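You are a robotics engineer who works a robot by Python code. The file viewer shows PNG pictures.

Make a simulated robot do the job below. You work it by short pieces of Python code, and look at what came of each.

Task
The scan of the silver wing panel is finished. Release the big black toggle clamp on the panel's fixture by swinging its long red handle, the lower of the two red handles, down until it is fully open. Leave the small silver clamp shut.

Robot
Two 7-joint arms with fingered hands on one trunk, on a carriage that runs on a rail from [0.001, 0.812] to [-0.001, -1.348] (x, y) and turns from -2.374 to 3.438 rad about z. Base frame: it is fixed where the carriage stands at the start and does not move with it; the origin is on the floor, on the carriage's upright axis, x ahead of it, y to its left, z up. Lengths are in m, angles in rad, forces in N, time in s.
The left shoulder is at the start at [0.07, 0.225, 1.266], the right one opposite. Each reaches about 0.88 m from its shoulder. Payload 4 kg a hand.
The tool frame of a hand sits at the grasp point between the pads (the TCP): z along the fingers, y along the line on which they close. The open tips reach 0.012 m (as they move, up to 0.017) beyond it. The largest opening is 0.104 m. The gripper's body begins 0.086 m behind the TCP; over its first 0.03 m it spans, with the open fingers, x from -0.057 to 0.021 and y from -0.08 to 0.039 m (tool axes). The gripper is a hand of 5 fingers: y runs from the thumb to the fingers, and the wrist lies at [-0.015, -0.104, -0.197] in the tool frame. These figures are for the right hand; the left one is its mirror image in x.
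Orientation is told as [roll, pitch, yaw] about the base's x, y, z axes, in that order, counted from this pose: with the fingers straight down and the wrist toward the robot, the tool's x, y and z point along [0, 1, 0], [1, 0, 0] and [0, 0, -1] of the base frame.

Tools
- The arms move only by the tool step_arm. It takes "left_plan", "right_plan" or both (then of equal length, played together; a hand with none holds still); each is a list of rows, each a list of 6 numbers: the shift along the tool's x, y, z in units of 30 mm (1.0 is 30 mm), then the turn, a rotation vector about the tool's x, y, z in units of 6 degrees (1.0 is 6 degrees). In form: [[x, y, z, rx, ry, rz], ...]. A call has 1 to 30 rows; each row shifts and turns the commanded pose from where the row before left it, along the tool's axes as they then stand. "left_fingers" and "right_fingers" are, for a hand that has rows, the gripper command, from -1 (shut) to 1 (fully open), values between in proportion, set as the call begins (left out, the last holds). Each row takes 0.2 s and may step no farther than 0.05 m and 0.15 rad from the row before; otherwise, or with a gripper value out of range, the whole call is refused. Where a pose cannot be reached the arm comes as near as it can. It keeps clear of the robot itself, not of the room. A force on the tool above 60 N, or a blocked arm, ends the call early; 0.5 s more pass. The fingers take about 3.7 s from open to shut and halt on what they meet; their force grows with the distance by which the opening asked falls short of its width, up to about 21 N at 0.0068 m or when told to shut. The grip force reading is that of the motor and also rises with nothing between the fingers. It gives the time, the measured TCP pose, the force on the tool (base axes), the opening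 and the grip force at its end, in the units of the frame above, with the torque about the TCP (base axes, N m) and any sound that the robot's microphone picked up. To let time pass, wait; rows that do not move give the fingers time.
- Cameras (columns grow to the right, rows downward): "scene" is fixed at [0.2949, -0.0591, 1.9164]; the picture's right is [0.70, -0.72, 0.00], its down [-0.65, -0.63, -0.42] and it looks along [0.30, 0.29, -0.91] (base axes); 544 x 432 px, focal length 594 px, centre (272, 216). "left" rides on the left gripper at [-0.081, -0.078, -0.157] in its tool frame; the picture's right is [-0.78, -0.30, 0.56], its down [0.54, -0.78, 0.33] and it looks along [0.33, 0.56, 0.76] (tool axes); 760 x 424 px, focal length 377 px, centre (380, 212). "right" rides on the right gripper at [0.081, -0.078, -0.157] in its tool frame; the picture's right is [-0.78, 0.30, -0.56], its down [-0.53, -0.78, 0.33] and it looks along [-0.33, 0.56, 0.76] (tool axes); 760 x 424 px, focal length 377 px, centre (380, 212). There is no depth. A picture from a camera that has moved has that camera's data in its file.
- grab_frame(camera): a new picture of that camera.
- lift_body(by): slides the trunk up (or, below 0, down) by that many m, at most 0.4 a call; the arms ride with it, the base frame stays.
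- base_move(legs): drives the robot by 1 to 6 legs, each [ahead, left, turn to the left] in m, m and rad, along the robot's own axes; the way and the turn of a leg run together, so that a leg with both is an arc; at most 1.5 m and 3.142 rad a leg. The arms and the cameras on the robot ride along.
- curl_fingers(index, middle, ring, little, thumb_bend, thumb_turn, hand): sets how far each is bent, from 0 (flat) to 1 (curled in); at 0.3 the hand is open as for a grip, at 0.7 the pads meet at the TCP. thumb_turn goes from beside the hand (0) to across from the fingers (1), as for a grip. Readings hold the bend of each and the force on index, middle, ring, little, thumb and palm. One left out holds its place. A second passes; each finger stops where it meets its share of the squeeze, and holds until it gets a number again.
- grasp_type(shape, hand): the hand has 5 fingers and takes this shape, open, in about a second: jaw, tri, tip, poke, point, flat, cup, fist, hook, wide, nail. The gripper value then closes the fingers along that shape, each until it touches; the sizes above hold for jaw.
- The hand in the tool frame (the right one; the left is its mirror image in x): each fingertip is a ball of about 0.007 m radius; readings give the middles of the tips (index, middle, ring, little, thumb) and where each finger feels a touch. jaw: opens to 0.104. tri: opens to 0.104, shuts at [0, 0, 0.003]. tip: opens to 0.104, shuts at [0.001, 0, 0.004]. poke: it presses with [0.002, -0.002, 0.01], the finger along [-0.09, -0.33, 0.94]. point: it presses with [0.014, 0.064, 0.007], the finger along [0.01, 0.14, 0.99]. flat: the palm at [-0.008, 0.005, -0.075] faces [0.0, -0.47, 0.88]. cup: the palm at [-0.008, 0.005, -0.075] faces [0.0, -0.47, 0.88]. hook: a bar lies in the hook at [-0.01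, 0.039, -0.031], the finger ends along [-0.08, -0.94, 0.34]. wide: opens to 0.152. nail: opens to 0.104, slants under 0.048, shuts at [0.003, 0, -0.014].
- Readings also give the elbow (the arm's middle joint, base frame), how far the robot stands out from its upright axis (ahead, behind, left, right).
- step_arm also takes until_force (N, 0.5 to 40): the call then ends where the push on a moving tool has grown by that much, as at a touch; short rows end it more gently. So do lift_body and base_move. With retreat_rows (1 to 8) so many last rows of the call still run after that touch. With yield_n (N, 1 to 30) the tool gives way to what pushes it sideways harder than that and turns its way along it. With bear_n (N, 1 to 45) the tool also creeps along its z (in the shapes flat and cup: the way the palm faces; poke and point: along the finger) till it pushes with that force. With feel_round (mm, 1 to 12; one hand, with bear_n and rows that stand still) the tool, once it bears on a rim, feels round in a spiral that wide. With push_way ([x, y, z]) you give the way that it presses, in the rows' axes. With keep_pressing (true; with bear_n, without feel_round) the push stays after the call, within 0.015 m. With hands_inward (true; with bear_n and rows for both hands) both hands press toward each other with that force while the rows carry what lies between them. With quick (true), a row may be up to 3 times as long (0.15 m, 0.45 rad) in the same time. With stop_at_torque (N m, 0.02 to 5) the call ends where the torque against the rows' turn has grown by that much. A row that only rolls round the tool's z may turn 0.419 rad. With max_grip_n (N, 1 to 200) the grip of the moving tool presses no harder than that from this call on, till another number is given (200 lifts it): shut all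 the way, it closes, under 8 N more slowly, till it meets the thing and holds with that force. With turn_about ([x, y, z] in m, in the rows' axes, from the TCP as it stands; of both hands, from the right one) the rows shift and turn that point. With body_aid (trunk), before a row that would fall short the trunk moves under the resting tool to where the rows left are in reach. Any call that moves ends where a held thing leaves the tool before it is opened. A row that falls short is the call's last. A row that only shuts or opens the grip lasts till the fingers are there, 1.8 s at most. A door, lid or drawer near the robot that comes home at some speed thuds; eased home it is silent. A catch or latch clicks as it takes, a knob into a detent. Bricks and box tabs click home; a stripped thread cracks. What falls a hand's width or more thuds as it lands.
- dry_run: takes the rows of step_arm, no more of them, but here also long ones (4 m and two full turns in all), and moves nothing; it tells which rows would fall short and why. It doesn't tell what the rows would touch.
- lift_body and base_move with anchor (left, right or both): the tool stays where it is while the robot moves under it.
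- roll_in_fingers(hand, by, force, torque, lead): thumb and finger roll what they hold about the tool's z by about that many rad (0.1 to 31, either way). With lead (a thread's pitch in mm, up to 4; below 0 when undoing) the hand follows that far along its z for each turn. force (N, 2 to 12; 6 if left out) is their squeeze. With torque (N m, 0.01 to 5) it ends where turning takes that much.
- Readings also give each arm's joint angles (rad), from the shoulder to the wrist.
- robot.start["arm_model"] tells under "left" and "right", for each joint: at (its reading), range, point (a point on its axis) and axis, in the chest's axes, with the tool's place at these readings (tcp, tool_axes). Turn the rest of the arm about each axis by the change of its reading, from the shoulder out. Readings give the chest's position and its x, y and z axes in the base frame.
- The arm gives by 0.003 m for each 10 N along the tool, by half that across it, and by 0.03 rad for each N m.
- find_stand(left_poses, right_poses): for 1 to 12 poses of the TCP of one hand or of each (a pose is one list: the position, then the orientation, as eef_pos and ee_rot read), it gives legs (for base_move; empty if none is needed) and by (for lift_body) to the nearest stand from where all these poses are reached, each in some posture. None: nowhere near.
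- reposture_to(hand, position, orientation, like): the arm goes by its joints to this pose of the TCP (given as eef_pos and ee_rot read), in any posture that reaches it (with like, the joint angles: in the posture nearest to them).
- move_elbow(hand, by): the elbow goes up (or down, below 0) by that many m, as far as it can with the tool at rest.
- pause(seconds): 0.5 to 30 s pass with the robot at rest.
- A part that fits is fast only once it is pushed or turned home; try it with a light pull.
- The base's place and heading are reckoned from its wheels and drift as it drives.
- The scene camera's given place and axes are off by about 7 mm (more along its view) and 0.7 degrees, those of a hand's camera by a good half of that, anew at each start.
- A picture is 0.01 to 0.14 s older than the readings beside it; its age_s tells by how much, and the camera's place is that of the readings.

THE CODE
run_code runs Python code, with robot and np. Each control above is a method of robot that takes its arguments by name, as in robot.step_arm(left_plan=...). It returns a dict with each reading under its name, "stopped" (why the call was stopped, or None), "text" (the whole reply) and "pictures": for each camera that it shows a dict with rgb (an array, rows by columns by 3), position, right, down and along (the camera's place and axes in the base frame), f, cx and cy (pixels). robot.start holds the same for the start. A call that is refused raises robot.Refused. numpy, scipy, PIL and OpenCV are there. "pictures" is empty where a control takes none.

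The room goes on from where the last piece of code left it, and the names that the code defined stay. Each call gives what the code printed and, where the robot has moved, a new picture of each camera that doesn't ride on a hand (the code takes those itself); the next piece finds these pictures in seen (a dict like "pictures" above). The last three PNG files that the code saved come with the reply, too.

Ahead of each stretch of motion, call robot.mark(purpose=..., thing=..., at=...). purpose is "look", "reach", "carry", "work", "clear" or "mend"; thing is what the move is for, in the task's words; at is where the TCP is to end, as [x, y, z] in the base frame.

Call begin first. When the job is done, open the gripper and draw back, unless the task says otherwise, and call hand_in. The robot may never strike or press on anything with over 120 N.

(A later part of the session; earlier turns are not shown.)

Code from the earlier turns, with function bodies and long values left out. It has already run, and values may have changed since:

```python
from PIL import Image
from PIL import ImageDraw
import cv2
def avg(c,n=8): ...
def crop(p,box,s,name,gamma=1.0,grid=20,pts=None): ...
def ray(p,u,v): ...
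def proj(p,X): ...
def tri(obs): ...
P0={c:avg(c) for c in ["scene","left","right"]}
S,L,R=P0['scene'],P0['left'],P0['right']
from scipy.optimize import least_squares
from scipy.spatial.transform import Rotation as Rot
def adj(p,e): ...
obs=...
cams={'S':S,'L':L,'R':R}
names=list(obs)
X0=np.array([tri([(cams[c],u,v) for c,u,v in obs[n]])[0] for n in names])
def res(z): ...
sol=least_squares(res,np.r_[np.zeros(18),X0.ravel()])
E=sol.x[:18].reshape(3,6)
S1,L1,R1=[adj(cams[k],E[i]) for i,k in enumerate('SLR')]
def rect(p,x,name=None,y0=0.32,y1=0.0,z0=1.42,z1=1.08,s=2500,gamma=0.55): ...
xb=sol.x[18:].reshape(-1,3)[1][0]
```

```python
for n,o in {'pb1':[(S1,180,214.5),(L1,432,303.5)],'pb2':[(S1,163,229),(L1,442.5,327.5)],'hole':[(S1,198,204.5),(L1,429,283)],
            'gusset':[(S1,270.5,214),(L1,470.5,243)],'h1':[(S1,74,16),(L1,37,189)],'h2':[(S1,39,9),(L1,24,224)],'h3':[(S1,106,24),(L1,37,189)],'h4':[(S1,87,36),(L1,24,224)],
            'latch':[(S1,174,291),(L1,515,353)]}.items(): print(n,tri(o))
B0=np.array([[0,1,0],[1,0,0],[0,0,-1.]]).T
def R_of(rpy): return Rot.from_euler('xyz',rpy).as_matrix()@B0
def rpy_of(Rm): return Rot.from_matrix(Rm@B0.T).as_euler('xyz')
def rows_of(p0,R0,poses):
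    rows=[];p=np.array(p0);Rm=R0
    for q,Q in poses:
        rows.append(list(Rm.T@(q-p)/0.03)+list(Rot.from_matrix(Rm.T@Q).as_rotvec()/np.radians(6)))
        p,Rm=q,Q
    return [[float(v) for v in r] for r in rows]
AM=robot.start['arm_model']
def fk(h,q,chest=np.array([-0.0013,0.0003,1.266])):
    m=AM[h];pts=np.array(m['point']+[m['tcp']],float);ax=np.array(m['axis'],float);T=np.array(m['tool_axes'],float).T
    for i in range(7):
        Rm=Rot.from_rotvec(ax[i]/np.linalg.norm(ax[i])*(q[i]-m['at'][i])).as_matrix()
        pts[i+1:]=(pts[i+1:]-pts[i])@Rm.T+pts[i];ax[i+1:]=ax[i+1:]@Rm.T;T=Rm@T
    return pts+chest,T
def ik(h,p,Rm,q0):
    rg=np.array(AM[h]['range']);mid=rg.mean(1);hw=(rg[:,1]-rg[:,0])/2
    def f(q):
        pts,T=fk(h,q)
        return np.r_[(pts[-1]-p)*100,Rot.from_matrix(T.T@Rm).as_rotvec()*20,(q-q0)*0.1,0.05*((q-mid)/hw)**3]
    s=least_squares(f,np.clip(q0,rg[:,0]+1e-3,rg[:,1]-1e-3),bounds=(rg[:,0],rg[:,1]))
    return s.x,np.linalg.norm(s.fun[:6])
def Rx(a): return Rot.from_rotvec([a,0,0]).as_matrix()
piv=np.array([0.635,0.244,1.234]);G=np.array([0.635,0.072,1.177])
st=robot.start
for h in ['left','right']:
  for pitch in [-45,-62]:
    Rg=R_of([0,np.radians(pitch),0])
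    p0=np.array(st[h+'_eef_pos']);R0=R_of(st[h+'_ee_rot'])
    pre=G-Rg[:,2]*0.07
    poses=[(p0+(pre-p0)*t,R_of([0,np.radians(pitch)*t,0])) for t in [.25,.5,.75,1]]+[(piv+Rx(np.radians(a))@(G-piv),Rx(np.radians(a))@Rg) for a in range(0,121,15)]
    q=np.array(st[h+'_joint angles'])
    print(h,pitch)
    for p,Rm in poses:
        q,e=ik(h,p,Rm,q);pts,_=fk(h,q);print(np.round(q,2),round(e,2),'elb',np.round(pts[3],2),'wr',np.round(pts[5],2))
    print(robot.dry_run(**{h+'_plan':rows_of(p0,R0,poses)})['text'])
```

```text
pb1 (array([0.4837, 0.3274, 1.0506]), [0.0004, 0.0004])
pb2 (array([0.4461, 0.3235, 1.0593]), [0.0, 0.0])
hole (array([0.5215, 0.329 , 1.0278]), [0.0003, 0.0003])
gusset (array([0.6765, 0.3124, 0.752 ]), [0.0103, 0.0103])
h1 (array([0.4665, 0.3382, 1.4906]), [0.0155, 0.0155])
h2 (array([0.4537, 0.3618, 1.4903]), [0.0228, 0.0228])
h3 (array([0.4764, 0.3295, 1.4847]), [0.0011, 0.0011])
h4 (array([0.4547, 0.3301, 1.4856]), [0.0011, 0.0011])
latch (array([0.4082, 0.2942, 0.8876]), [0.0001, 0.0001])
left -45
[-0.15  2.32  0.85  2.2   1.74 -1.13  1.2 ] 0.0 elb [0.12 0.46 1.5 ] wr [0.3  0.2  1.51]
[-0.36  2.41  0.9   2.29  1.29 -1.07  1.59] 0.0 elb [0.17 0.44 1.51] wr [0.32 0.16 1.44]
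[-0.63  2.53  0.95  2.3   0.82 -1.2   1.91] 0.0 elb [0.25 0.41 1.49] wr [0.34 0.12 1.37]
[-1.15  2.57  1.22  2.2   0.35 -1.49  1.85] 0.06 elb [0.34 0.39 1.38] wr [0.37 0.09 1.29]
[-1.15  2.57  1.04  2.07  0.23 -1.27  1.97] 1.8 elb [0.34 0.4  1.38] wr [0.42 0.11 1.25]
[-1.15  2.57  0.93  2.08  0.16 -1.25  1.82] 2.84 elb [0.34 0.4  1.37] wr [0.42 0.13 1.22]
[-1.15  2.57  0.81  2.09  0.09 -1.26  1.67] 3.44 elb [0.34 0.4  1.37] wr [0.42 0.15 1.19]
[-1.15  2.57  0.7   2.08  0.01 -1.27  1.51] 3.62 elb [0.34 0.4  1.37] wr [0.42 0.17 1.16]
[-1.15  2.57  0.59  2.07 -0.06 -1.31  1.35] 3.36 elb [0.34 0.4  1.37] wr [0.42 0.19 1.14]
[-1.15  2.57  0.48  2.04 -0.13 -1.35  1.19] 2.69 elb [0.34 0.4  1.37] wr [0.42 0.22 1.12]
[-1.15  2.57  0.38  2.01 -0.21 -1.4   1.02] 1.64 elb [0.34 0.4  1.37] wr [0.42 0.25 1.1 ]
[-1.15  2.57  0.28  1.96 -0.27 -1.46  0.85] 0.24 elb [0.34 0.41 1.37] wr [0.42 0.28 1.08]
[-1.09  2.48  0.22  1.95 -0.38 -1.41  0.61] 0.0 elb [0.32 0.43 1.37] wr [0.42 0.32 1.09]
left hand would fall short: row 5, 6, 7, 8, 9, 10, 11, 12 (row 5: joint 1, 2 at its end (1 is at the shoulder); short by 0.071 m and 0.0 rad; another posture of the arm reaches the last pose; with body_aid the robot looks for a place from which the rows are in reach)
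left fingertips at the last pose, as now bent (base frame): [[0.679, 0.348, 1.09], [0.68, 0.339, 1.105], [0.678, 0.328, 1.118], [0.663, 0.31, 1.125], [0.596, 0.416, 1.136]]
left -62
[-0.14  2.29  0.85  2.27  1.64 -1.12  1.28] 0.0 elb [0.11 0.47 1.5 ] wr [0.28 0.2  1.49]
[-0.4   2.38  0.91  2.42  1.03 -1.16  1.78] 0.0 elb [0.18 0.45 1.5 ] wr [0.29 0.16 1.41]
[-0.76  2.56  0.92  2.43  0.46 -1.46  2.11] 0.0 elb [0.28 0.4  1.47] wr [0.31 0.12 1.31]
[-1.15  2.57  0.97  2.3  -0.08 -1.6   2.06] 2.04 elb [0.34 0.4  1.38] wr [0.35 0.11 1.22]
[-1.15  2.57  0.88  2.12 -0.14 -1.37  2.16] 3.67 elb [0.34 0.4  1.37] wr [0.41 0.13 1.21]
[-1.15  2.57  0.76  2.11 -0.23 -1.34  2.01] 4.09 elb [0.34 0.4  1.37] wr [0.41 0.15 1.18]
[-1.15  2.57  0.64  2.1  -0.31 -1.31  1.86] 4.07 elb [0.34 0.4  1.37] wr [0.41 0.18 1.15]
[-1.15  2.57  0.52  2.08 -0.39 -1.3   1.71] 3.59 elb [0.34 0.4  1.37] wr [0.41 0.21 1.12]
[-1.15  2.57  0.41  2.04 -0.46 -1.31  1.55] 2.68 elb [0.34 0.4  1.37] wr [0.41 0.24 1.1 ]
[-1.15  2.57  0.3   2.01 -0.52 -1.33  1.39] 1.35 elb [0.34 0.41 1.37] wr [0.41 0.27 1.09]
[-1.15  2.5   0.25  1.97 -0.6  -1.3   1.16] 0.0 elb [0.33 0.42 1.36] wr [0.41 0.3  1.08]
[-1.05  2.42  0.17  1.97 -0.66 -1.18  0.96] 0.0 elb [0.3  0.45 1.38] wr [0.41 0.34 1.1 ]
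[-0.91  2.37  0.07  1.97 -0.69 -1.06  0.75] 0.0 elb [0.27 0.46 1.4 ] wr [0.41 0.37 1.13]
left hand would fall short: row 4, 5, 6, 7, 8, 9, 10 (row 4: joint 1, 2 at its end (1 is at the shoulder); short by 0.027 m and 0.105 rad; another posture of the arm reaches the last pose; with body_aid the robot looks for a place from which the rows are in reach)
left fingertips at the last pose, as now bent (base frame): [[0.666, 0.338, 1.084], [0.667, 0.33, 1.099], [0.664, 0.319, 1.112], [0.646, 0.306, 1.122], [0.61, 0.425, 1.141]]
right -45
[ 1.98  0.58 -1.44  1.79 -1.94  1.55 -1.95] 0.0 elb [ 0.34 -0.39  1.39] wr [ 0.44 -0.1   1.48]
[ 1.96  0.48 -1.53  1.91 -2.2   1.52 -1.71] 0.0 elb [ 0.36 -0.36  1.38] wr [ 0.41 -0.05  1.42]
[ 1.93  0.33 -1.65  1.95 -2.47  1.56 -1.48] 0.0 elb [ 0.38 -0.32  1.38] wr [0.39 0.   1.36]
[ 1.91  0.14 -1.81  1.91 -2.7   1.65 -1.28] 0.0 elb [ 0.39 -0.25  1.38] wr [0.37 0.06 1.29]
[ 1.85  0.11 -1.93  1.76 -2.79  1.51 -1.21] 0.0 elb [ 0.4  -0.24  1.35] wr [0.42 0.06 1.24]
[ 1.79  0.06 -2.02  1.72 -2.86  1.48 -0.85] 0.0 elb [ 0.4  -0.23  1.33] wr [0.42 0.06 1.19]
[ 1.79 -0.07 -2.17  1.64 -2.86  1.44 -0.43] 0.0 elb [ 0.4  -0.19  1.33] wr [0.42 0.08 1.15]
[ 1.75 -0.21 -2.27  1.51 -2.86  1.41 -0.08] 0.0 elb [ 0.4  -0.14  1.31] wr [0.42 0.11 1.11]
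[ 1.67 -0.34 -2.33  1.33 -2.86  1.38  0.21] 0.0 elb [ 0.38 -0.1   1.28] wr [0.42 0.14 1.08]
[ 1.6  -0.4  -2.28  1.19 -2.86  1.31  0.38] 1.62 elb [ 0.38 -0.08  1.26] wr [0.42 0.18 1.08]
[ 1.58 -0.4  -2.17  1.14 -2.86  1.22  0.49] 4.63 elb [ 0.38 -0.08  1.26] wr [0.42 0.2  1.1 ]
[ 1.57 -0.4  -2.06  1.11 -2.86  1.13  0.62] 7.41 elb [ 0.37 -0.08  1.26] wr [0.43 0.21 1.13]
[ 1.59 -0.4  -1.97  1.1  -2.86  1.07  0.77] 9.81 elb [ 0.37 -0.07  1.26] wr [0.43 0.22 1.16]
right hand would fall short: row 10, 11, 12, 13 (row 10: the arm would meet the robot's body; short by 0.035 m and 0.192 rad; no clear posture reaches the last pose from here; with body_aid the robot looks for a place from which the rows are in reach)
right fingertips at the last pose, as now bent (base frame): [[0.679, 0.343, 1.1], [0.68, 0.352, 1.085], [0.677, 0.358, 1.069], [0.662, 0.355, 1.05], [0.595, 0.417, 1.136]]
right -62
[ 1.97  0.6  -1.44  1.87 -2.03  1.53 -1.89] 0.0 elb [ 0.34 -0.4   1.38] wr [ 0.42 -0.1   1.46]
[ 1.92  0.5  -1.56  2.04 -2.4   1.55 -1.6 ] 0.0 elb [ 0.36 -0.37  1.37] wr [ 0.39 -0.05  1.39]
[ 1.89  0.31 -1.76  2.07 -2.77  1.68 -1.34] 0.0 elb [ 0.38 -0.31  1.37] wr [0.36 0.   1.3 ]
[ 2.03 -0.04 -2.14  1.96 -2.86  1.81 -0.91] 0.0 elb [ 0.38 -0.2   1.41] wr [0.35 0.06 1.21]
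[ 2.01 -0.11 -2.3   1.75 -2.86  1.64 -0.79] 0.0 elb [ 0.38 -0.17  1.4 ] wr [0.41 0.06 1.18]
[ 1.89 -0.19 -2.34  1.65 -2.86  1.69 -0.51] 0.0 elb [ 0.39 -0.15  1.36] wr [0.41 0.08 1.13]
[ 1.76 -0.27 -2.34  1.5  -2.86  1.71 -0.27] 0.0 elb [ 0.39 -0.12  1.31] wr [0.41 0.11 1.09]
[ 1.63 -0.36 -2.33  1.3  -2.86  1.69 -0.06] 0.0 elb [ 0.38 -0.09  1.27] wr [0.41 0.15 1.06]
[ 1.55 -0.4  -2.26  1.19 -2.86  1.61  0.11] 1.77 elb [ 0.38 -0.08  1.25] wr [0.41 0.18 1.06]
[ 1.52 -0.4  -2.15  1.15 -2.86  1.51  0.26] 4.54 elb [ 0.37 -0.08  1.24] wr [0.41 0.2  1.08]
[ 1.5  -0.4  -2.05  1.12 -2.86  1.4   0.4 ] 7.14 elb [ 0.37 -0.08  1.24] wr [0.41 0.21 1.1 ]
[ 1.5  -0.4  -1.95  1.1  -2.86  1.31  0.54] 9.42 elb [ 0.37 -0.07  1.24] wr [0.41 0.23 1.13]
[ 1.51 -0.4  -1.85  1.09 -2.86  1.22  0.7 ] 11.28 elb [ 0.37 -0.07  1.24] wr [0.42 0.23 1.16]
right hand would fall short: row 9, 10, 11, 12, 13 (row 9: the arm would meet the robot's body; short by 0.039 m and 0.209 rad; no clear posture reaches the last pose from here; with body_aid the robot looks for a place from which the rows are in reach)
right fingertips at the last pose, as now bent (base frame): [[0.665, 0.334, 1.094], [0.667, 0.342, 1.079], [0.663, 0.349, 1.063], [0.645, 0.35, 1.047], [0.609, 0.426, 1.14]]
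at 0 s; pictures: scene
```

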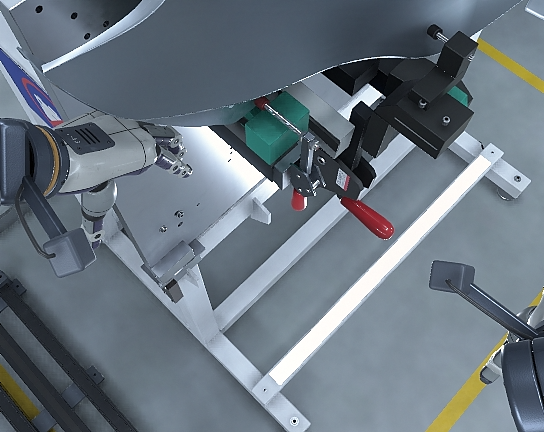

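```python
G=np.array([0.635,0.066,1.177])
h='right';p0=np.array(st[h+'_eef_pos']);R0=R_of(st[h+'_ee_rot'])
from scipy.spatial.transform import Slerp
def slerp(A,B,t): return A@Rot.from_rotvec(Rot.from_matrix(A.T@B).as_rotvec()*t).as_matrix()
angs=[0,20,40,50,60,65,70,75,80,85,90]
for pitch in [-25,-35,-45]:
  for yaw in [0,15,30]:
    Rg=R_of([0,np.radians(pitch),np.radians(yaw)])
    pre=G-Rg[:,2]*0.03+np.array([0,-0.07,0])
    poses=[(p0+(pre-p0)*t,slerp(R0,Rg,t)) for t in [.5,1]]+[(piv+Rx(np.radians(a))@(G-piv),Rx(np.radians(a))@Rg) for a in angs]
    t=robot.dry_run(right_plan=rows_of(p0,R0,poses))['text'].split('\n')[0]
    cam=G+Rg@np.array([0.081,-0.078,-0.157])
    print(pitch,yaw,np.round(cam,3),round(np.linalg.norm(cam-[0.54,0.13,1.292]),3),t[:150])
print(list(enumerate(angs,3)))
def recty(p,y,name,x0=0.3,x1=1.1,z0=1.5,z1=0.7,s=1100,gamma=0.8):
    xs=np.arange(x0,x1,1/s);zs=np.arange(z0,z1,-1/s)
    X,Z=np.meshgrid(xs,zs);Q=np.stack([X,np.full_like(X,y),Z],-1)-p['position']
    d=Q@p['along'];u=p['cx']+p['f']*(Q@p['right'])/d-0.5;v=p['cy']+p['f']*(Q@p['down'])/d-0.5
    a=(255*(np.clip(p['rgb'],0,255)/255.)**gamma).astype(np.uint8)
    im=Image.fromarray(cv2.remap(a,u.astype(np.float32),v.astype(np.float32),cv2.INTER_CUBIC));dr=ImageDraw.Draw(im)
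    for x in np.arange(x0,x1,0.1): dr.text(((x-x0)*s,2),f"{x:.2f}",fill=(255,0,0))
    for z in np.arange(z1,z0,0.1): dr.text((2,(z0-z)*s),f"{z:.2f}",fill=(255,0,0))
    im.save(name)
recty(L1,0.33,'a.png');recty(S1,0.33,'b.png')
```

```text
-25 0 [0.498 0.147 1.286] 0.046 right hand would fall short: row 7, 8, 9, 10, 11, 12, 13 (row 7: joint 3, 5 at its end (1 is at the shoulder); short by 0.007 m and 0.052 rad; another
-25 15 [0.482 0.109 1.286] 0.062 right hand would fall short: row 5, 6, 7, 8, 9, 10, 11, 12, 13 (row 5: joint 5 at its end (1 is at the shoulder); short by 0.052 m and 0.279 rad; the 
-25 30 [0.476 0.068 1.286] 0.09 right hand would fall short: row 8, 9, 10, 11, 12, 13 (row 8: the arm would meet the robot's body; short by 0.016 m and 0.087 rad; the last pose is in
-35 0 [0.481 0.147 1.261] 0.069 right hand would fall short: row 8, 9, 10, 11, 12, 13 (row 8: the arm would meet the robot's body; short by 0.003 m and 0.017 rad; another posture of 
-35 15 [0.465 0.104 1.261] 0.085 right hand would fall short: row 4, 5, 6, 7, 8, 9, 10, 11, 12, 13 (row 4: joint 3, 5 at its end (1 is at the shoulder); short by 0.01 m and 0.052 rad;
-35 30 [0.461 0.059 1.261] 0.11 right hand would fall short: row 4, 5, 6, 7, 8, 9, 10, 11, 12, 13 (row 4: joint 5 at its end (1 is at the shoulder); short by 0.04 m and 0.209 rad; th
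-45 0 [0.469 0.147 1.233] 0.094 right hand would fall short: row 8, 9, 10, 11, 12, 13 (row 8: the arm would meet the robot's body; short by 0.004 m and 0.017 rad; no clear posture re
-45 15 [0.454 0.101 1.233] 0.109 right hand would fall short: row 2, 4, 5, 6, 7, 8, 9, 10, 11, 12, 13 (row 2: joint 5 at its end (1 is at the shoulder); short by 0.009 m and 0.035 rad
-45 30 [0.451 0.053 1.233] 0.132 right hand would fall short: row 3, 4, 5, 6, 7, 8, 9, 10, 11, 12, 13 (row 3: joint 5 at its end (1 is at the shoulder); short by 0.052 m and 0.0 rad; 
[(3, 0), (4, 20), (5, 40), (6, 50), (7, 60), (8, 65), (9, 70), (10, 75), (11, 80), (12, 85), (13, 90)]
at 0 s; pictures: scene, a.png, b.png
```

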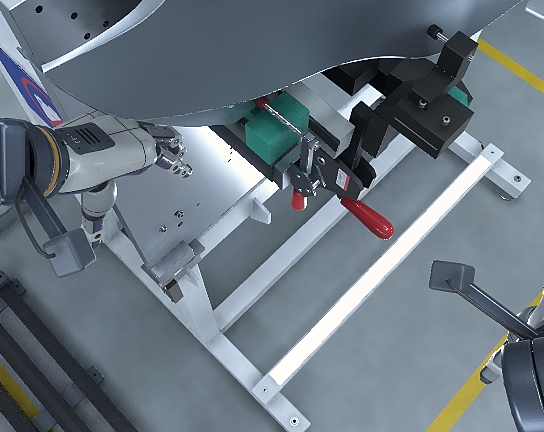

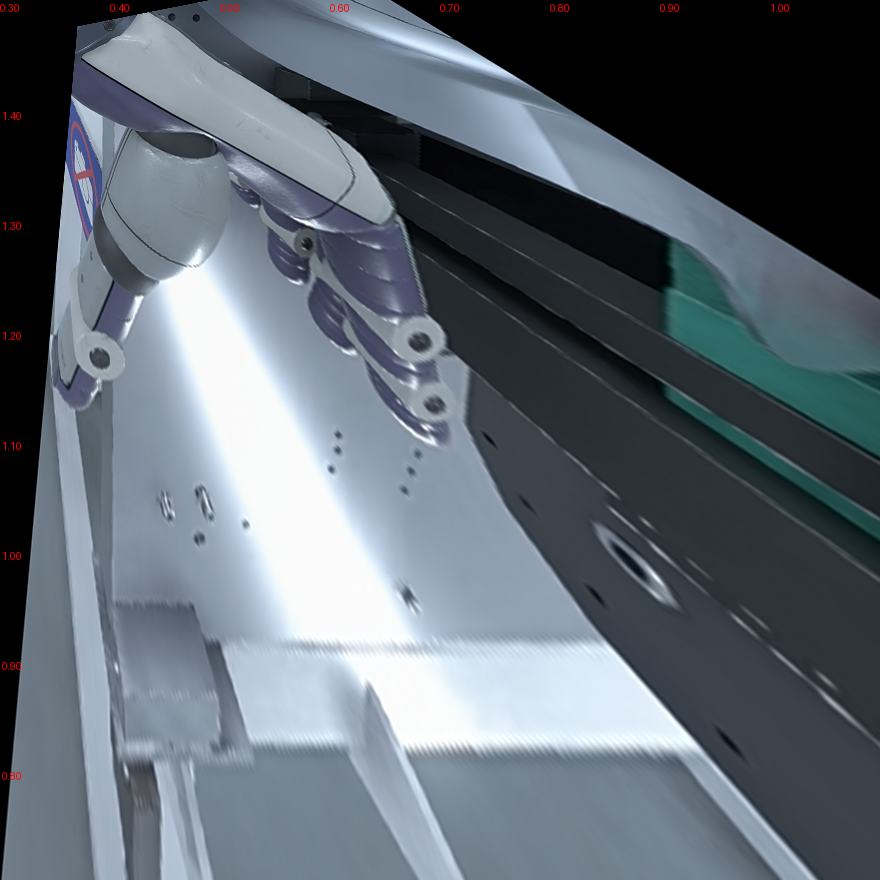

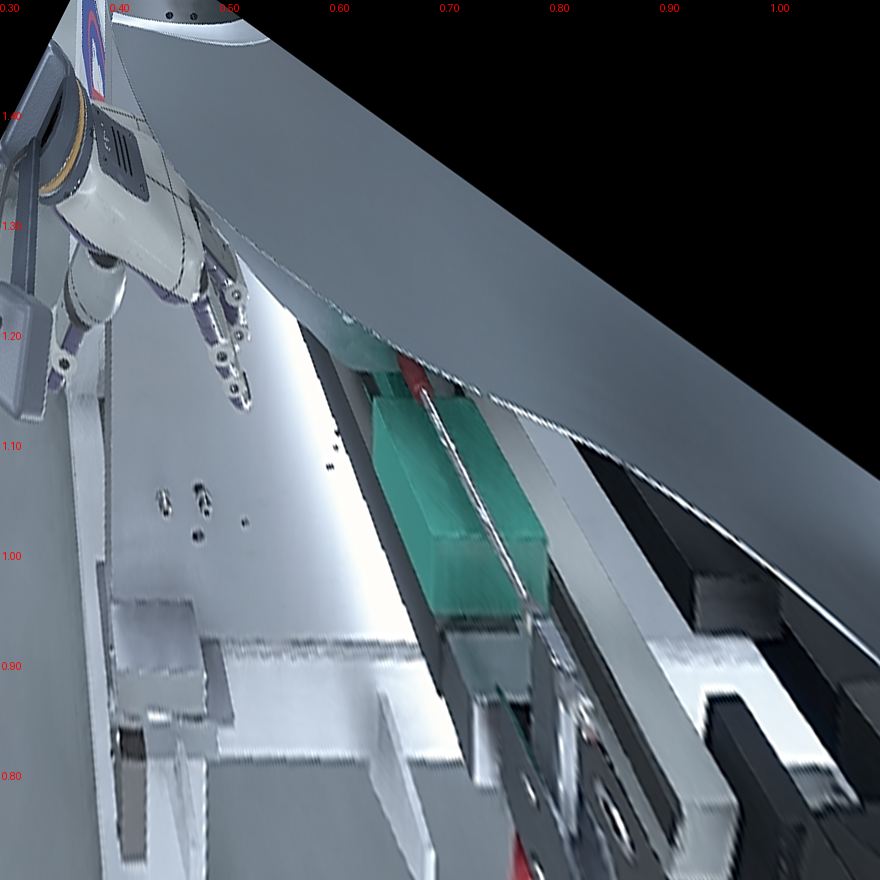

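```python
import time
def rodr(a,t):
    K=np.array([[0,-a[2],a[1]],[a[2],0,-a[0]],[-a[1],a[0],0]]);return np.eye(3)+np.sin(t)*K+(1-np.cos(t))*K@K
MM={h:(np.array(AM[h]['point']+[AM[h]['tcp']],float),np.array(AM[h]['axis'],float)/np.linalg.norm(AM[h]['axis'],axis=1)[:,None],np.array(AM[h]['tool_axes'],float).T,np.array(AM[h]['at']),np.array(AM[h]['range'])) for h in AM}
def fkj(h,q):
    pts,ax,T,at,_=MM[h];pts=pts.copy();ax=ax.copy()
    for i in range(7):
        Rm=rodr(ax[i],q[i]-at[i]);pts[i+1:]=(pts[i+1:]-pts[i])@Rm.T+pts[i];ax[i+1:]=ax[i+1:]@Rm.T;T=Rm@T
    J=np.r_[np.cross(ax,pts[-1]-pts[:7]).T,ax.T]
    return pts,T,J
def ik2(h,p,Rm,q,it=25):
    rg=MM[h][4];q=q.copy()
    for k in range(it):
        pts,T,J=fkj(h,q);D=Rm@T.T
        e=np.r_[p-pts[-1],0.5*np.array([D[2,1]-D[1,2],D[0,2]-D[2,0],D[1,0]-D[0,1]])]
        Jp=J.T@np.linalg.inv(J@J.T+1e-4*np.eye(6))
        g=np.exp(-(q-rg[:,0])/0.15)-np.exp(-(rg[:,1]-q)/0.15)
        dn=(np.eye(7)-Jp@J)@g*0.3*(k<it-3);dn*=min(1,0.03/(np.linalg.norm(dn)+1e-9))
        dq=Jp@e;dq*=min(1,0.3/(np.linalg.norm(dq)+1e-9))
        q+=dq+dn
    m=np.minimum(q-rg[:,0],rg[:,1]-q)
    return q,np.linalg.norm(e),m.min(),m.argmin()+1,pts
t0=time.time()
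for dy in [0,0.15,0.25]:
 for dz in [0.12,0,-0.15]:
  for pitch,yaw in [(-45,0),(-45,-15),(-35,0),(-60,0)]:
    Rg=R_of([0,np.radians(pitch),np.radians(yaw)]);ch=np.array([0,dy,1.266+dz]);ps=p0+[0,dy,dz]
    poses=[(ps+(G-ps)*t,slerp(R0,Rg,t)) for t in [.33,.66]]+[(piv+Rx(np.radians(a))@(G-piv),Rx(np.radians(a))@Rg) for a in range(0,91,15)]
    q=np.array(st['right_joint angles']);out=[]
    for p,Rm in poses:
        q,e,m,j,pts=ik2('right',p-ch,Rm,q);out.append(f"{m:5.2f}/{j}{'!' if e>0.003 else ' '}")
    print(dy,dz,pitch,yaw,' '.join(out[2:]),np.round(pts[3]+ch,2))
print(time.time()-t0)
Rg=R_of([0,np.radians(-45),0])
print(robot.find_stand(right_poses=[list(map(float,np.r_[piv+Rx(np.radians(a))@(G-piv),rpy_of(Rx(np.radians(a))@Rg)])) for a in range(0,91,15)])['text'])
```

```text
0 0.12 -45 0  0.11/5   0.05/5  -0.00/5  -0.04/5  -0.09/5  -0.16/2  -0.36/2! [0.26 0.   1.22]
0 0.12 -45 -15  0.22/2   0.20/2   0.16/2   0.09/2   0.01/2  -0.09/2  -0.23/2  [ 0.3  -0.01  1.26]
0 0.12 -35 0  0.20/5   0.11/5   0.01/5  -0.07/5  -0.13/5  -0.19/5  -0.25/2  [ 0.28 -0.01  1.23]
0 0.12 -60 0  0.01/5  -0.01/5  -0.03/5  -0.05/5  -0.16/2  -0.36/2! -0.37/2! [0.21 0.03 1.21]
0 0 -45 0  0.23/5   0.18/5   0.12/5   0.07/5   0.03/5  -0.07/2  -0.19/2  [ 0.34 -0.02  1.21]
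0 0 -45 -15  0.29/2   0.28/2   0.24/2   0.18/2   0.10/2   0.01/2  -0.09/2  [ 0.36 -0.05  1.23]
0 0 -35 0  0.34/5   0.25/5   0.15/5   0.06/5  -0.01/5  -0.06/5  -0.14/2  [ 0.35 -0.04  1.24]
0 0 -60 0  0.11/5   0.10/5   0.09/5   0.03/2  -0.07/2  -0.19/2  -0.42/2  [0.26 0.03 1.16]
0 -0.15 -45 0  0.39/5   0.34/5   0.29/5   0.24/5   0.16/2   0.05/2  -0.08/2  [ 0.36 -0.05  1.17]
0 -0.15 -45 -15  0.37/2   0.36/2   0.32/2   0.27/2   0.19/2   0.10/2  -0.00/2  [ 0.37 -0.07  1.16]
0 -0.15 -35 0  0.56/5   0.45/5   0.34/5   0.24/5   0.17/5   0.10/5  -0.02/2  [ 0.36 -0.07  1.2 ]
0 -0.15 -60 0  0.22/5   0.24/5   0.23/2   0.13/2   0.04/2  -0.08/2  -0.24/2  [ 0.33 -0.01  1.12]
0.15 0.12 -45 0 -0.24/5  -0.18/5  -0.19/5  -0.20/5  -0.17/5  -0.16/5  -0.15/5  [0.37 0.06 1.31]
0.15 0.12 -45 -15  0.12/5   0.09/5   0.06/5   0.03/5   0.01/5  -0.02/5  -0.04/5  [0.39 0.03 1.34]
0.15 0.12 -35 0 -0.06/5  -0.15/5  -0.24/5  -0.27/5  -0.28/5  -0.29/5  -0.26/5  [0.38 0.06 1.32]
0.15 0.12 -60 0 -0.34/5  -0.19/3  -0.16/3  -0.12/3  -0.08/5  -0.05/5  -0.04/2  [0.35 0.08 1.27]
0.15 0 -45 0 -0.03/5  -0.07/5  -0.10/5  -0.10/5  -0.08/5  -0.06/5  -0.04/5  [0.39 0.05 1.3 ]
0.15 0 -45 -15  0.24/5   0.22/5   0.19/5   0.16/5   0.13/5   0.11/5   0.09/5  [0.4  0.01 1.32]
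0.15 0 -35 0  0.18/5   0.04/5  -0.11/5  -0.20/5  -0.21/5  -0.19/5  -0.17/5  [0.38 0.04 1.32]
0.15 0 -60 0 -0.29/5  -0.11/5  -0.05/3  -0.01/3   0.04/5   0.07/5   0.04/2  [0.38 0.06 1.26]
0.15 -0.15 -45 0  0.27/5   0.17/5   0.09/5   0.05/5   0.06/5   0.08/5   0.11/5  [0.37 0.01 1.26]
0.15 -0.15 -45 -15  0.41/5   0.41/5   0.39/5   0.35/5   0.32/5   0.30/5   0.27/5  [ 0.38 -0.04  1.25]
0.15 -0.15 -35 0  0.50/5   0.37/5   0.22/5   0.05/5  -0.06/5  -0.08/5  -0.04/5  [0.36 0.01 1.28]
0.15 -0.15 -60 0 -0.04/5   0.02/5   0.07/5   0.13/5   0.18/5   0.22/5   0.14/2  [0.38 0.03 1.22]
0.25 0.12 -45 0 -0.48/5  -0.50/5  -0.40/5  -0.34/5  -0.31/5  -0.28/5  -0.24/5  [0.4  0.11 1.33]
0.25 0.12 -45 -15 -0.13/5  -0.09/5  -0.11/5  -0.13/5  -0.14/5  -0.15/5  -0.15/5  [0.41 0.08 1.38]
0.25 0.12 -35 0 -0.22/5  -0.39/5  -0.49/5  -0.47/5  -0.45/5  -0.42/5  -0.36/5  [0.4  0.11 1.35]
0.25 0.12 -60 0 -0.70/5  -0.47/5  -0.30/3  -0.24/3  -0.18/3  -0.12/3  -0.06/5  [0.39 0.12 1.31]
0.25 0 -45 0 -0.18/5  -0.31/5  -0.35/5  -0.31/5  -0.26/5  -0.20/5  -0.13/5  [0.4  0.1  1.33]
0.25 0 -45 -15  0.05/5   0.04/5   0.01/5  -0.02/5  -0.03/5  -0.04/5  -0.04/5  [0.4  0.05 1.35]
0.25 0 -35 0  0.11/5  -0.05/5  -0.22/5  -0.33/5  -0.33/5  -0.13/5  -0.05/2  [0.13 0.17 0.97]
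0.25 0 -60 0 -0.57/5  -0.49/5  -0.26/5  -0.17/3  -0.09/3  -0.01/3   0.06/5  [0.4 0.1 1.3]
0.25 -0.15 -45 0  0.25/5   0.11/5  -0.05/5  -0.16/5  -0.17/5  -0.09/5  -0.01/5  [0.36 0.05 1.3 ]
0.25 -0.15 -45 -15  0.30/5   0.29/5   0.26/5   0.23/5   0.20/5   0.17/5   0.16/5  [ 0.37 -0.03  1.27]
0.25 -0.15 -35 0  0.51/5   0.39/5   0.22/5   0.03/5  -0.17/5  -0.36/5  -0.50/5  [ 0.37 -0.11  1.04]
0.25 -0.15 -60 0 -0.18/5  -0.24/5  -0.15/5  -0.06/5   0.04/5   0.13/5   0.21/5  [0.37 0.06 1.26]
1.0838398933410645
legs: [[0.0001, 0.0742, 0.0]]
by: -0.2
at 0 s; pictures: scene
```

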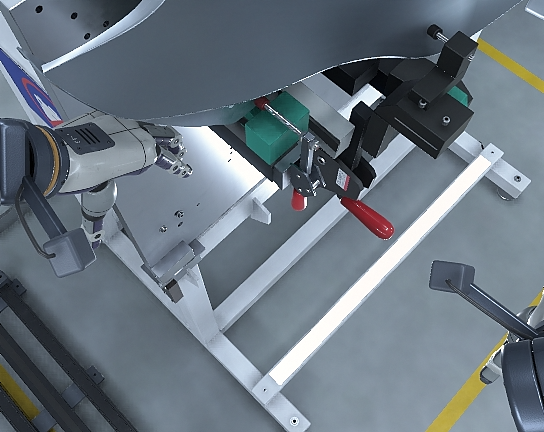

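```python
q=np.array(st['left_joint angles']);pl=np.array(st['left_eef_pos']);Rl=R_of(st['left_ee_rot'])
for dz in [0,-0.05,-0.1,-0.15,-0.18,-0.2]:
    ch=np.array([0,0,1.266+dz]);q,e,m,j,pts=ik2('left',pl-ch,Rl,q,it=8);print(dz,np.round(q,2),round(e,4),round(m,2),j,np.round(pts[3]+ch,2))
for dz in [-0.12,-0.15,-0.18,-0.22]:
  for pitch,yaw in [(-45,0),(-40,0),(-40,-5)]:
    Rg=R_of([0,np.radians(pitch),np.radians(yaw)]);ch=np.array([0,0,1.266+dz]);ps=p0+[0,0,dz]
    poses=[(ps+(G-ps)*t,slerp(R0,Rg,t)) for t in [.33,.66]]+[(piv+Rx(np.radians(a))@(G-piv),Rx(np.radians(a))@Rg) for a in range(0,91,15)]
    q=np.array(st['right_joint angles']);out=[]
    for p,Rm in poses:
        q,e,m,j,pts=ik2('right',p-ch,Rm,q);out.append(f"{m:5.2f}/{j}{'!' if e>0.003 else ' '}")
    print(dz,pitch,yaw,' '.join(out[2:]),np.round(pts[3]+ch,2))
```

```text
0 [-0.05  2.25  0.86  2.06  2.04 -1.37  0.94] 0.0 0.31 2 [0.09 0.48 1.49]
-0.05 [-0.07  2.3   0.94  1.9   2.1  -1.47  0.86] 0.0 0.26 2 [0.1  0.47 1.45]
-0.1 [-0.1   2.36  1.01  1.73  2.13 -1.57  0.79] 0.0 0.2 2 [0.1  0.45 1.42]
-0.15 [-0.13  2.44  1.09  1.53  2.14 -1.68  0.72] 0.0 0.13 2 [0.12 0.43 1.38]
-0.18 [-0.17  2.49  1.15  1.4   2.13 -1.75  0.67] 0.0 0.08 2 [0.12 0.42 1.36]
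-0.2 [-0.19  2.53  1.19  1.3   2.12 -1.8   0.64] 0.0 0.04 2 [0.13 0.41 1.35]
-0.12 -45 0  0.36/5   0.31/5   0.26/5   0.21/5   0.14/2   0.03/2  -0.10/2  [ 0.36 -0.05  1.18]
-0.12 -40 0  0.43/5   0.35/5   0.27/5   0.21/5   0.15/5   0.06/2  -0.07/2  [ 0.36 -0.06  1.19]
-0.12 -40 -5  0.48/5   0.41/5   0.35/5   0.28/5   0.21/2   0.09/2  -0.03/2  [ 0.37 -0.07  1.19]
-0.15 -45 0  0.39/5   0.34/5   0.29/5   0.24/5   0.16/2   0.05/2  -0.08/2  [ 0.36 -0.05  1.17]
-0.15 -40 0  0.47/5   0.39/5   0.31/5   0.24/5   0.18/5   0.08/2  -0.04/2  [ 0.36 -0.06  1.18]
-0.15 -40 -5  0.51/2   0.45/5   0.38/5   0.32/5   0.23/2   0.11/2  -0.01/2  [ 0.37 -0.07  1.18]
-0.18 -45 0  0.43/5   0.37/5   0.32/5   0.27/5   0.19/2   0.07/2  -0.06/2  [ 0.36 -0.06  1.15]
-0.18 -40 0  0.51/5   0.43/5   0.34/5   0.27/5   0.22/5   0.11/2  -0.02/2  [ 0.36 -0.07  1.17]
-0.18 -40 -5  0.51/2   0.49/5   0.42/5   0.35/5   0.26/2   0.14/2   0.01/2  [ 0.37 -0.08  1.17]
-0.22 -45 0  0.48/5   0.41/5   0.35/5   0.31/5   0.22/2   0.10/2  -0.04/2  [ 0.36 -0.06  1.13]
-0.22 -40 0  0.56/2   0.48/5   0.39/5   0.32/5   0.26/5   0.14/2   0.00/2  [ 0.36 -0.08  1.15]
-0.22 -40 -5  0.50/2   0.51/2   0.47/5   0.39/5   0.29/2   0.16/2   0.03/2  [ 0.36 -0.09  1.15]
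at 0 s; pictures: none, as the robot has not moved
```

```python
def show(r):
    print('stopped',r['stopped'])
    for k in ['time','right_eef_pos','right_ee_rot','right_contact_force','right_wrist_torque','right_opening','right_grasp_force','right_finger forces','right_fingertips','right_joint angles','right_elbow','left_eef_pos','left_contact_force','chest position']: print(k,r.get(k))
robot.mark(purpose="reach",thing="long red handle of the big black toggle clamp",at=[0.58,-0.142,1.18])
r=robot.lift_body(by=-0.15,anchor='left');show(r)
p0=np.array(r['right_eef_pos']);R0=R_of(r['right_ee_rot'])
for pitch,yaw in [(-45,0),(-40,0),(-40,-5)]:
    Rg=R_of([0,np.radians(pitch),np.radians(yaw)])
    pre=G-Rg[:,2]*0.03+np.array([0,-0.07,0])
    poses=[(p0+(pre-p0)*t,slerp(R0,Rg,t)) for t in [.5,1]]+[(piv+Rx(np.radians(a))@(G-piv),Rx(np.radians(a))@Rg) for a in angs]
    print(pitch,yaw,robot.dry_run(right_plan=rows_of(p0,R0,poses))['text'].split('\n')[0])
```

```text
stopped None
time 2.7
right_eef_pos [0.5794, -0.1417, 1.1803]
right_ee_rot [-0.002, 0.001, 0.001]
right_contact_force [-0.6, -0.2, -0.4]
right_wrist_torque [0.01, 0.02, -0.02]
right_opening 0.1037
right_grasp_force 0.0
right_finger forces [0.0, 0.0, 0.0, 0.0, 0.1, 0.1]
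right_fingertips [[0.006, 0.0578, 0.0028], [-0.0107, 0.0588, 0.0049], [-0.0279, 0.0597, 0.0], [-0.0431, 0.0568, -0.0188], [0.0006, -0.0589, 0.0027]]
right_joint angles [2.002, 0.623, -1.37, 1.611, -1.742, 1.649, -2.178]
right_elbow [0.3314, -0.4053, 1.2389]
left_eef_pos [0.393, 0.2215, 1.3724]
left_contact_force [0.9, 0.9, 0.0]
chest position [-0.0006, -0.0005, 1.1172]
-45 0 right hand would fall short: row 12, 13 (row 12: the arm would meet the robot's body; short by 0.009 m and 0.052 rad; no clear posture reaches the last pose from here; it does with the tool turned by [0.0, 0.0, 0.262] rad about the base axes; with body_aid the robot looks for a place from which the rows are in reach)
-40 0 right hand would fall short: row 13 (row 13: the arm would meet the robot's body; short by 0.017 m and 0.087 rad; another posture of the arm reaches the last pose; with body_aid the robot looks for a place from which the rows are in reach)
-40 -5 every row is in reach
at 3 s; pictures: scene
```

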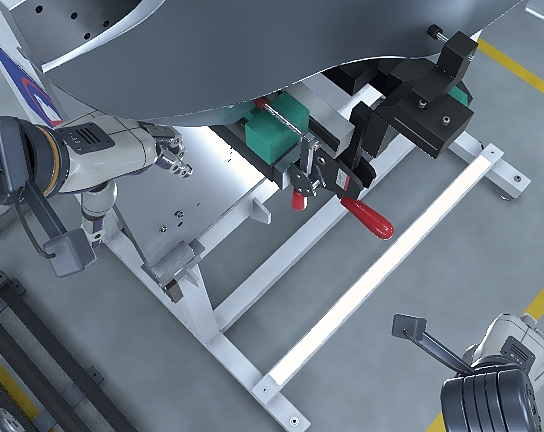

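```python
Ra=avg('right',4)
Rg=R_of([0,np.radians(-40),np.radians(-4)])
pre=G-Rg[:,2]*0.025+np.array([0,-0.065,0])
def ease(n): 
    t=np.arange(1,n+1)/n;return 0.5*t+0.5*(3*t**2-2*t**3)
poses=[(p0+(pre-p0)*t,slerp(R0,Rg,t)) for t in ease(10)]
robot.mark(purpose="reach",thing="long red handle of the big black toggle clamp",at=[float(v) for v in G])
r=robot.step_arm(right_plan=rows_of(p0,R0,poses),right_fingers=0.35);show(r)
cmd=poses[-1]
Rb=avg('right',6);Sb=avg('scene',4);Lb=avg('left',4)
crop(Ra,(0,0,760,424),1,'a.png',0.7,grid=50)
crop(Rb,(0,0,760,424),2,'b.png',0.6,grid=50,pts=[[0.635,0.0528,1.177],[0.635,0.125,1.177],[0.619,0.163,1.253]])
crop(Lb,(0,0,760,424),2,'c.png',0.7,grid=50)
```

```text
stopped None
time 5.2
right_eef_pos [0.6213, 0.0021, 1.1965]
right_ee_rot [0.006, -0.702, -0.076]
right_contact_force [-0.2, 0.2, 0.9]
right_wrist_torque [0.0, 0.02, 0.02]
right_opening 0.072
right_grasp_force 0.0
right_finger forces [0.1, 0.1, 0.1, 0.0, 0.1, 0.0]
right_fingertips [[0.0066, 0.0419, 0.0038], [-0.0115, 0.0421, 0.0038], [-0.0266, 0.043, -0.0007], [-0.0416, 0.0442, -0.0123], [-0.0006, -0.0433, 0.0026]]
right_joint angles [2.007, 0.328, -1.56, 1.803, -2.48, 1.571, -1.616]
right_elbow [0.3667, -0.3147, 1.2584]
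left_eef_pos [0.3931, 0.222, 1.3719]
left_contact_force [0.0, -0.3, 0.0]
chest position [-0.0006, -0.0003, 1.1172]
at 5 s; pictures: scene, a.png, b.png, c.png
```

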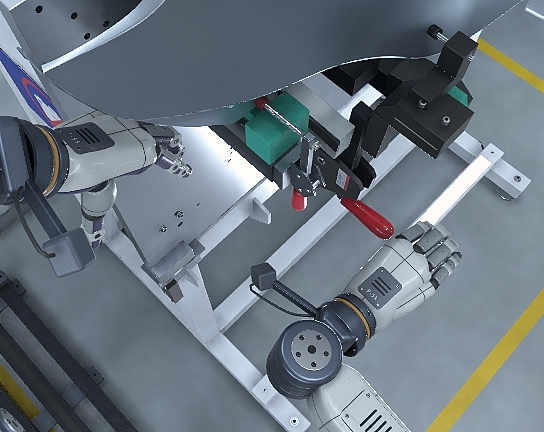

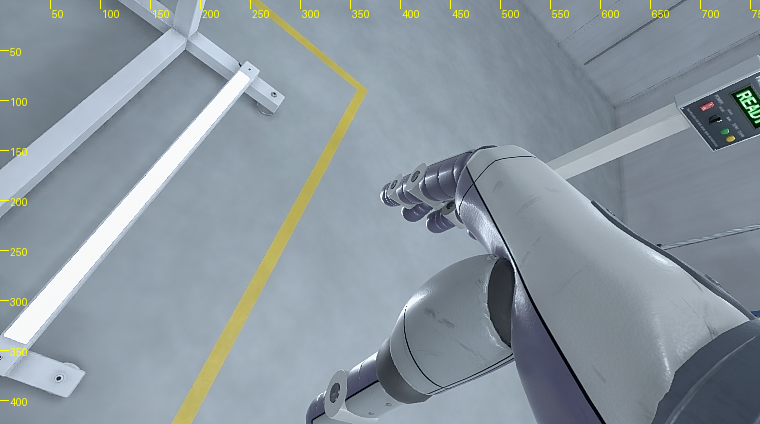

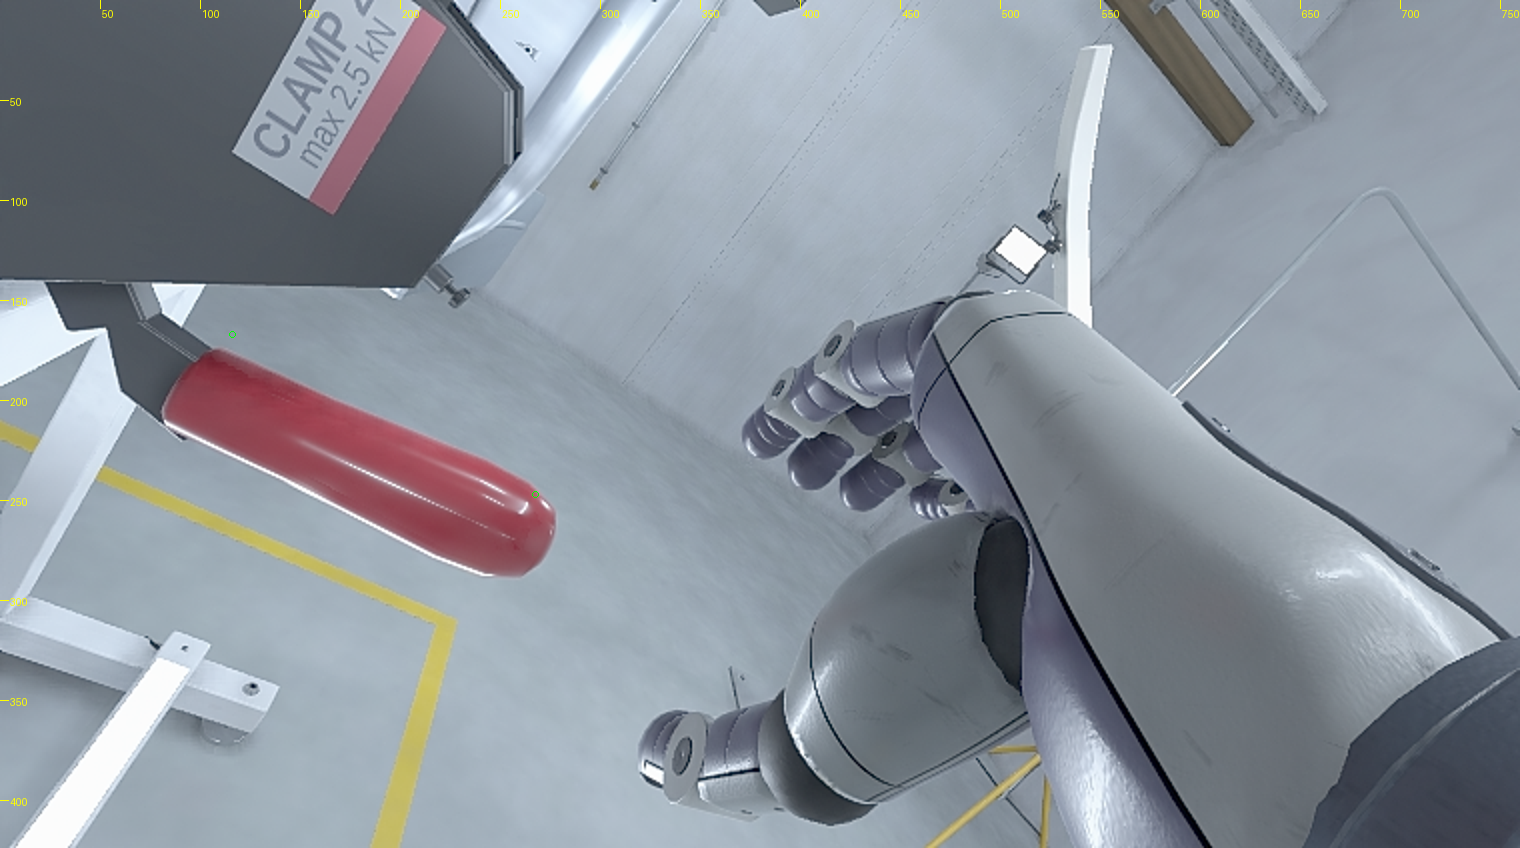

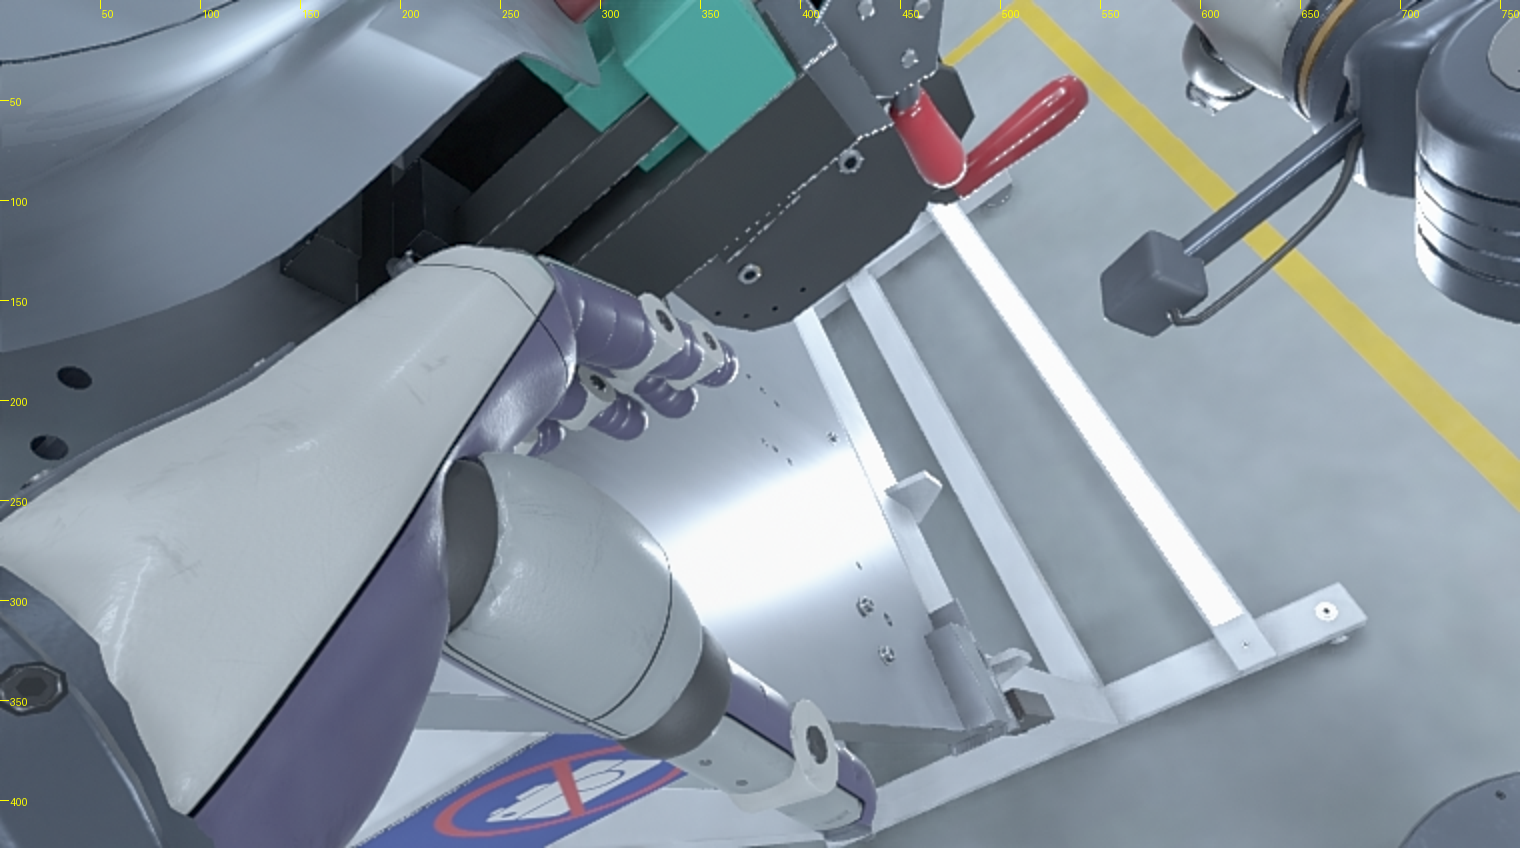

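```python
obs2={k:list(v) for k,v in obs.items()}
obs2['tip']+=[('B',253,263)]
obs2['fb2']+=[('B',126,344),('A',274,94.5)]
obs2['bh2']+=[('B',92.3,324.3),('A',249.5,69.5)]
obs2['fb']+=[('A',59,378.5)]
obs2['yc']+=[('B',221,314),('A',361,90)]
obs2['nose']=[('S',358.5,198.5),('L',486.5,58.5),('B',207.5,143.5)][1:]
obs2['lab1']=[('S',336,183),('B',116,76)]
obs2['lab2']=[('S',346,191),('B',166.5,107)]
obs2['lab3']=[('S',349.7,177),('B',223,14)]
obs2['root']=[('S',343,199.7),('B',94,190)]
cams2={'S':(S,0),'L':(L,1),'R':(R,2),'A':(Ra,2),'B':(Rb,2)}
names=list(obs2)
X0=np.array([tri([(cams2[c][0],u,v) for c,u,v in obs2[n]])[0] for n in names])
def camsof(z):
    E=z[:18].reshape(3,6);F=z[18:36].reshape(3,6);ex={'R':F[0],'A':F[1],'B':F[2]}
    return {k:adj(p,E[i]+ex.get(k,0)) for k,(p,i) in cams2.items()},E,F
def res(z):
    C,E,F=camsof(z);X=z[36:].reshape(-1,3);r=[]
    for n,x in zip(names,X):
        for c,u,v in obs2[n]:
            s=1.5 if n in('tip','root','yc') else 0.6
            a,b=proj(C[c],x); r+=[(a-u)/s,(b-v)/s]
    r+=list(E[0]/[.004,.004,.007,.007,.007,.007])+list(E[1]/[.0025,.0025,.004,.005,.005,.005])+list(E[2]/[.0025,.0025,.004,.004,.004,.004])+list((F/[.0007,.0007,.0007,.002,.002,.002]).ravel())
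    D=dict(zip(names,X))
    r+=[(D['fb'][2]-D['fb2'][2])/.001,(D['bh'][2]-D['bh2'][2])/.001,D['yc'][2]/.002,(D['tip'][0]-D['root'][0])/.002]
    return np.array(r)
sol=least_squares(res,np.r_[np.zeros(36),X0.ravel()])
C,E,F=camsof(sol.x);print(E,sol.cost)
D=dict(zip(names,sol.x[36:].reshape(-1,3)))
for n in D:print(n,D[n])
print('raw right-only',tri([(R,76,131),(Rb,253,263)]))
rect(C['B'],D['tip'][0],'a.png',y0=0.22,y1=0.0,z0=1.3,z1=1.1,s=4000)
rect(C['L'],D['bolt1'][0],'b.png')
pc=np.array(r['right_eef_pos']);Rc=R_of(r['right_ee_rot'])
crop(C['B'],(280,130,560,424),3,'c.png',0.7,pts=[pc+Rc@np.array(t) for t in r['right_fingertips']])
def onx(p,u,v,x):
    o,d=ray(p,u,v);return o+d*(x-o[0])/d[0]
print('bolt2',onx(C['L'],374.6,137,D['bolt1'][0]))
```

```text
[[ 0.0052 -0.004  -0.0019  0.0004 -0.0011 -0.0001]
 [ 0.0028  0.0026  0.0024 -0.0009 -0.0037  0.0044]
 [-0.0001 -0.0022  0.0003 -0.      0.0043 -0.0023]] 11.60072936588289
tip [0.6412 0.0534 1.1656]
bolt1 [0.6229 0.1646 1.2478]
smtip [0.5422 0.1311 1.2876]
ra [0.5315 0.1266 1.3744]
rb [0.5319 0.1125 1.3606]
rc [0.5313 0.1229 1.3489]
bc1 [0.5205 0.1392 1.3413]
bc2 [0.5183 0.1507 1.3479]
g [0.5166 0.1542 1.3825]
fb [0.472  0.0174 0.1033]
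fb2 [1.5934 0.0129 0.1034]
bh [0.4708 0.1381 0.131 ]
bh2 [1.598  0.1344 0.131 ]
yc [ 2.0645 -0.3059 -0.0001]
nose [0.6302 0.1012 1.2115]
lab1 [0.6255 0.1378 1.217 ]
lab2 [0.6258 0.1196 1.217 ]
lab3 [0.6252 0.1193 1.2578]
root [0.6399 0.1289 1.1627]
raw right-only (array([0.6401, 0.054 , 1.1633]), [0.0013, 0.0013])
bolt2 [0.6229 0.246  1.2292]
at 5 s; pictures: a.png, b.png, c.png
```

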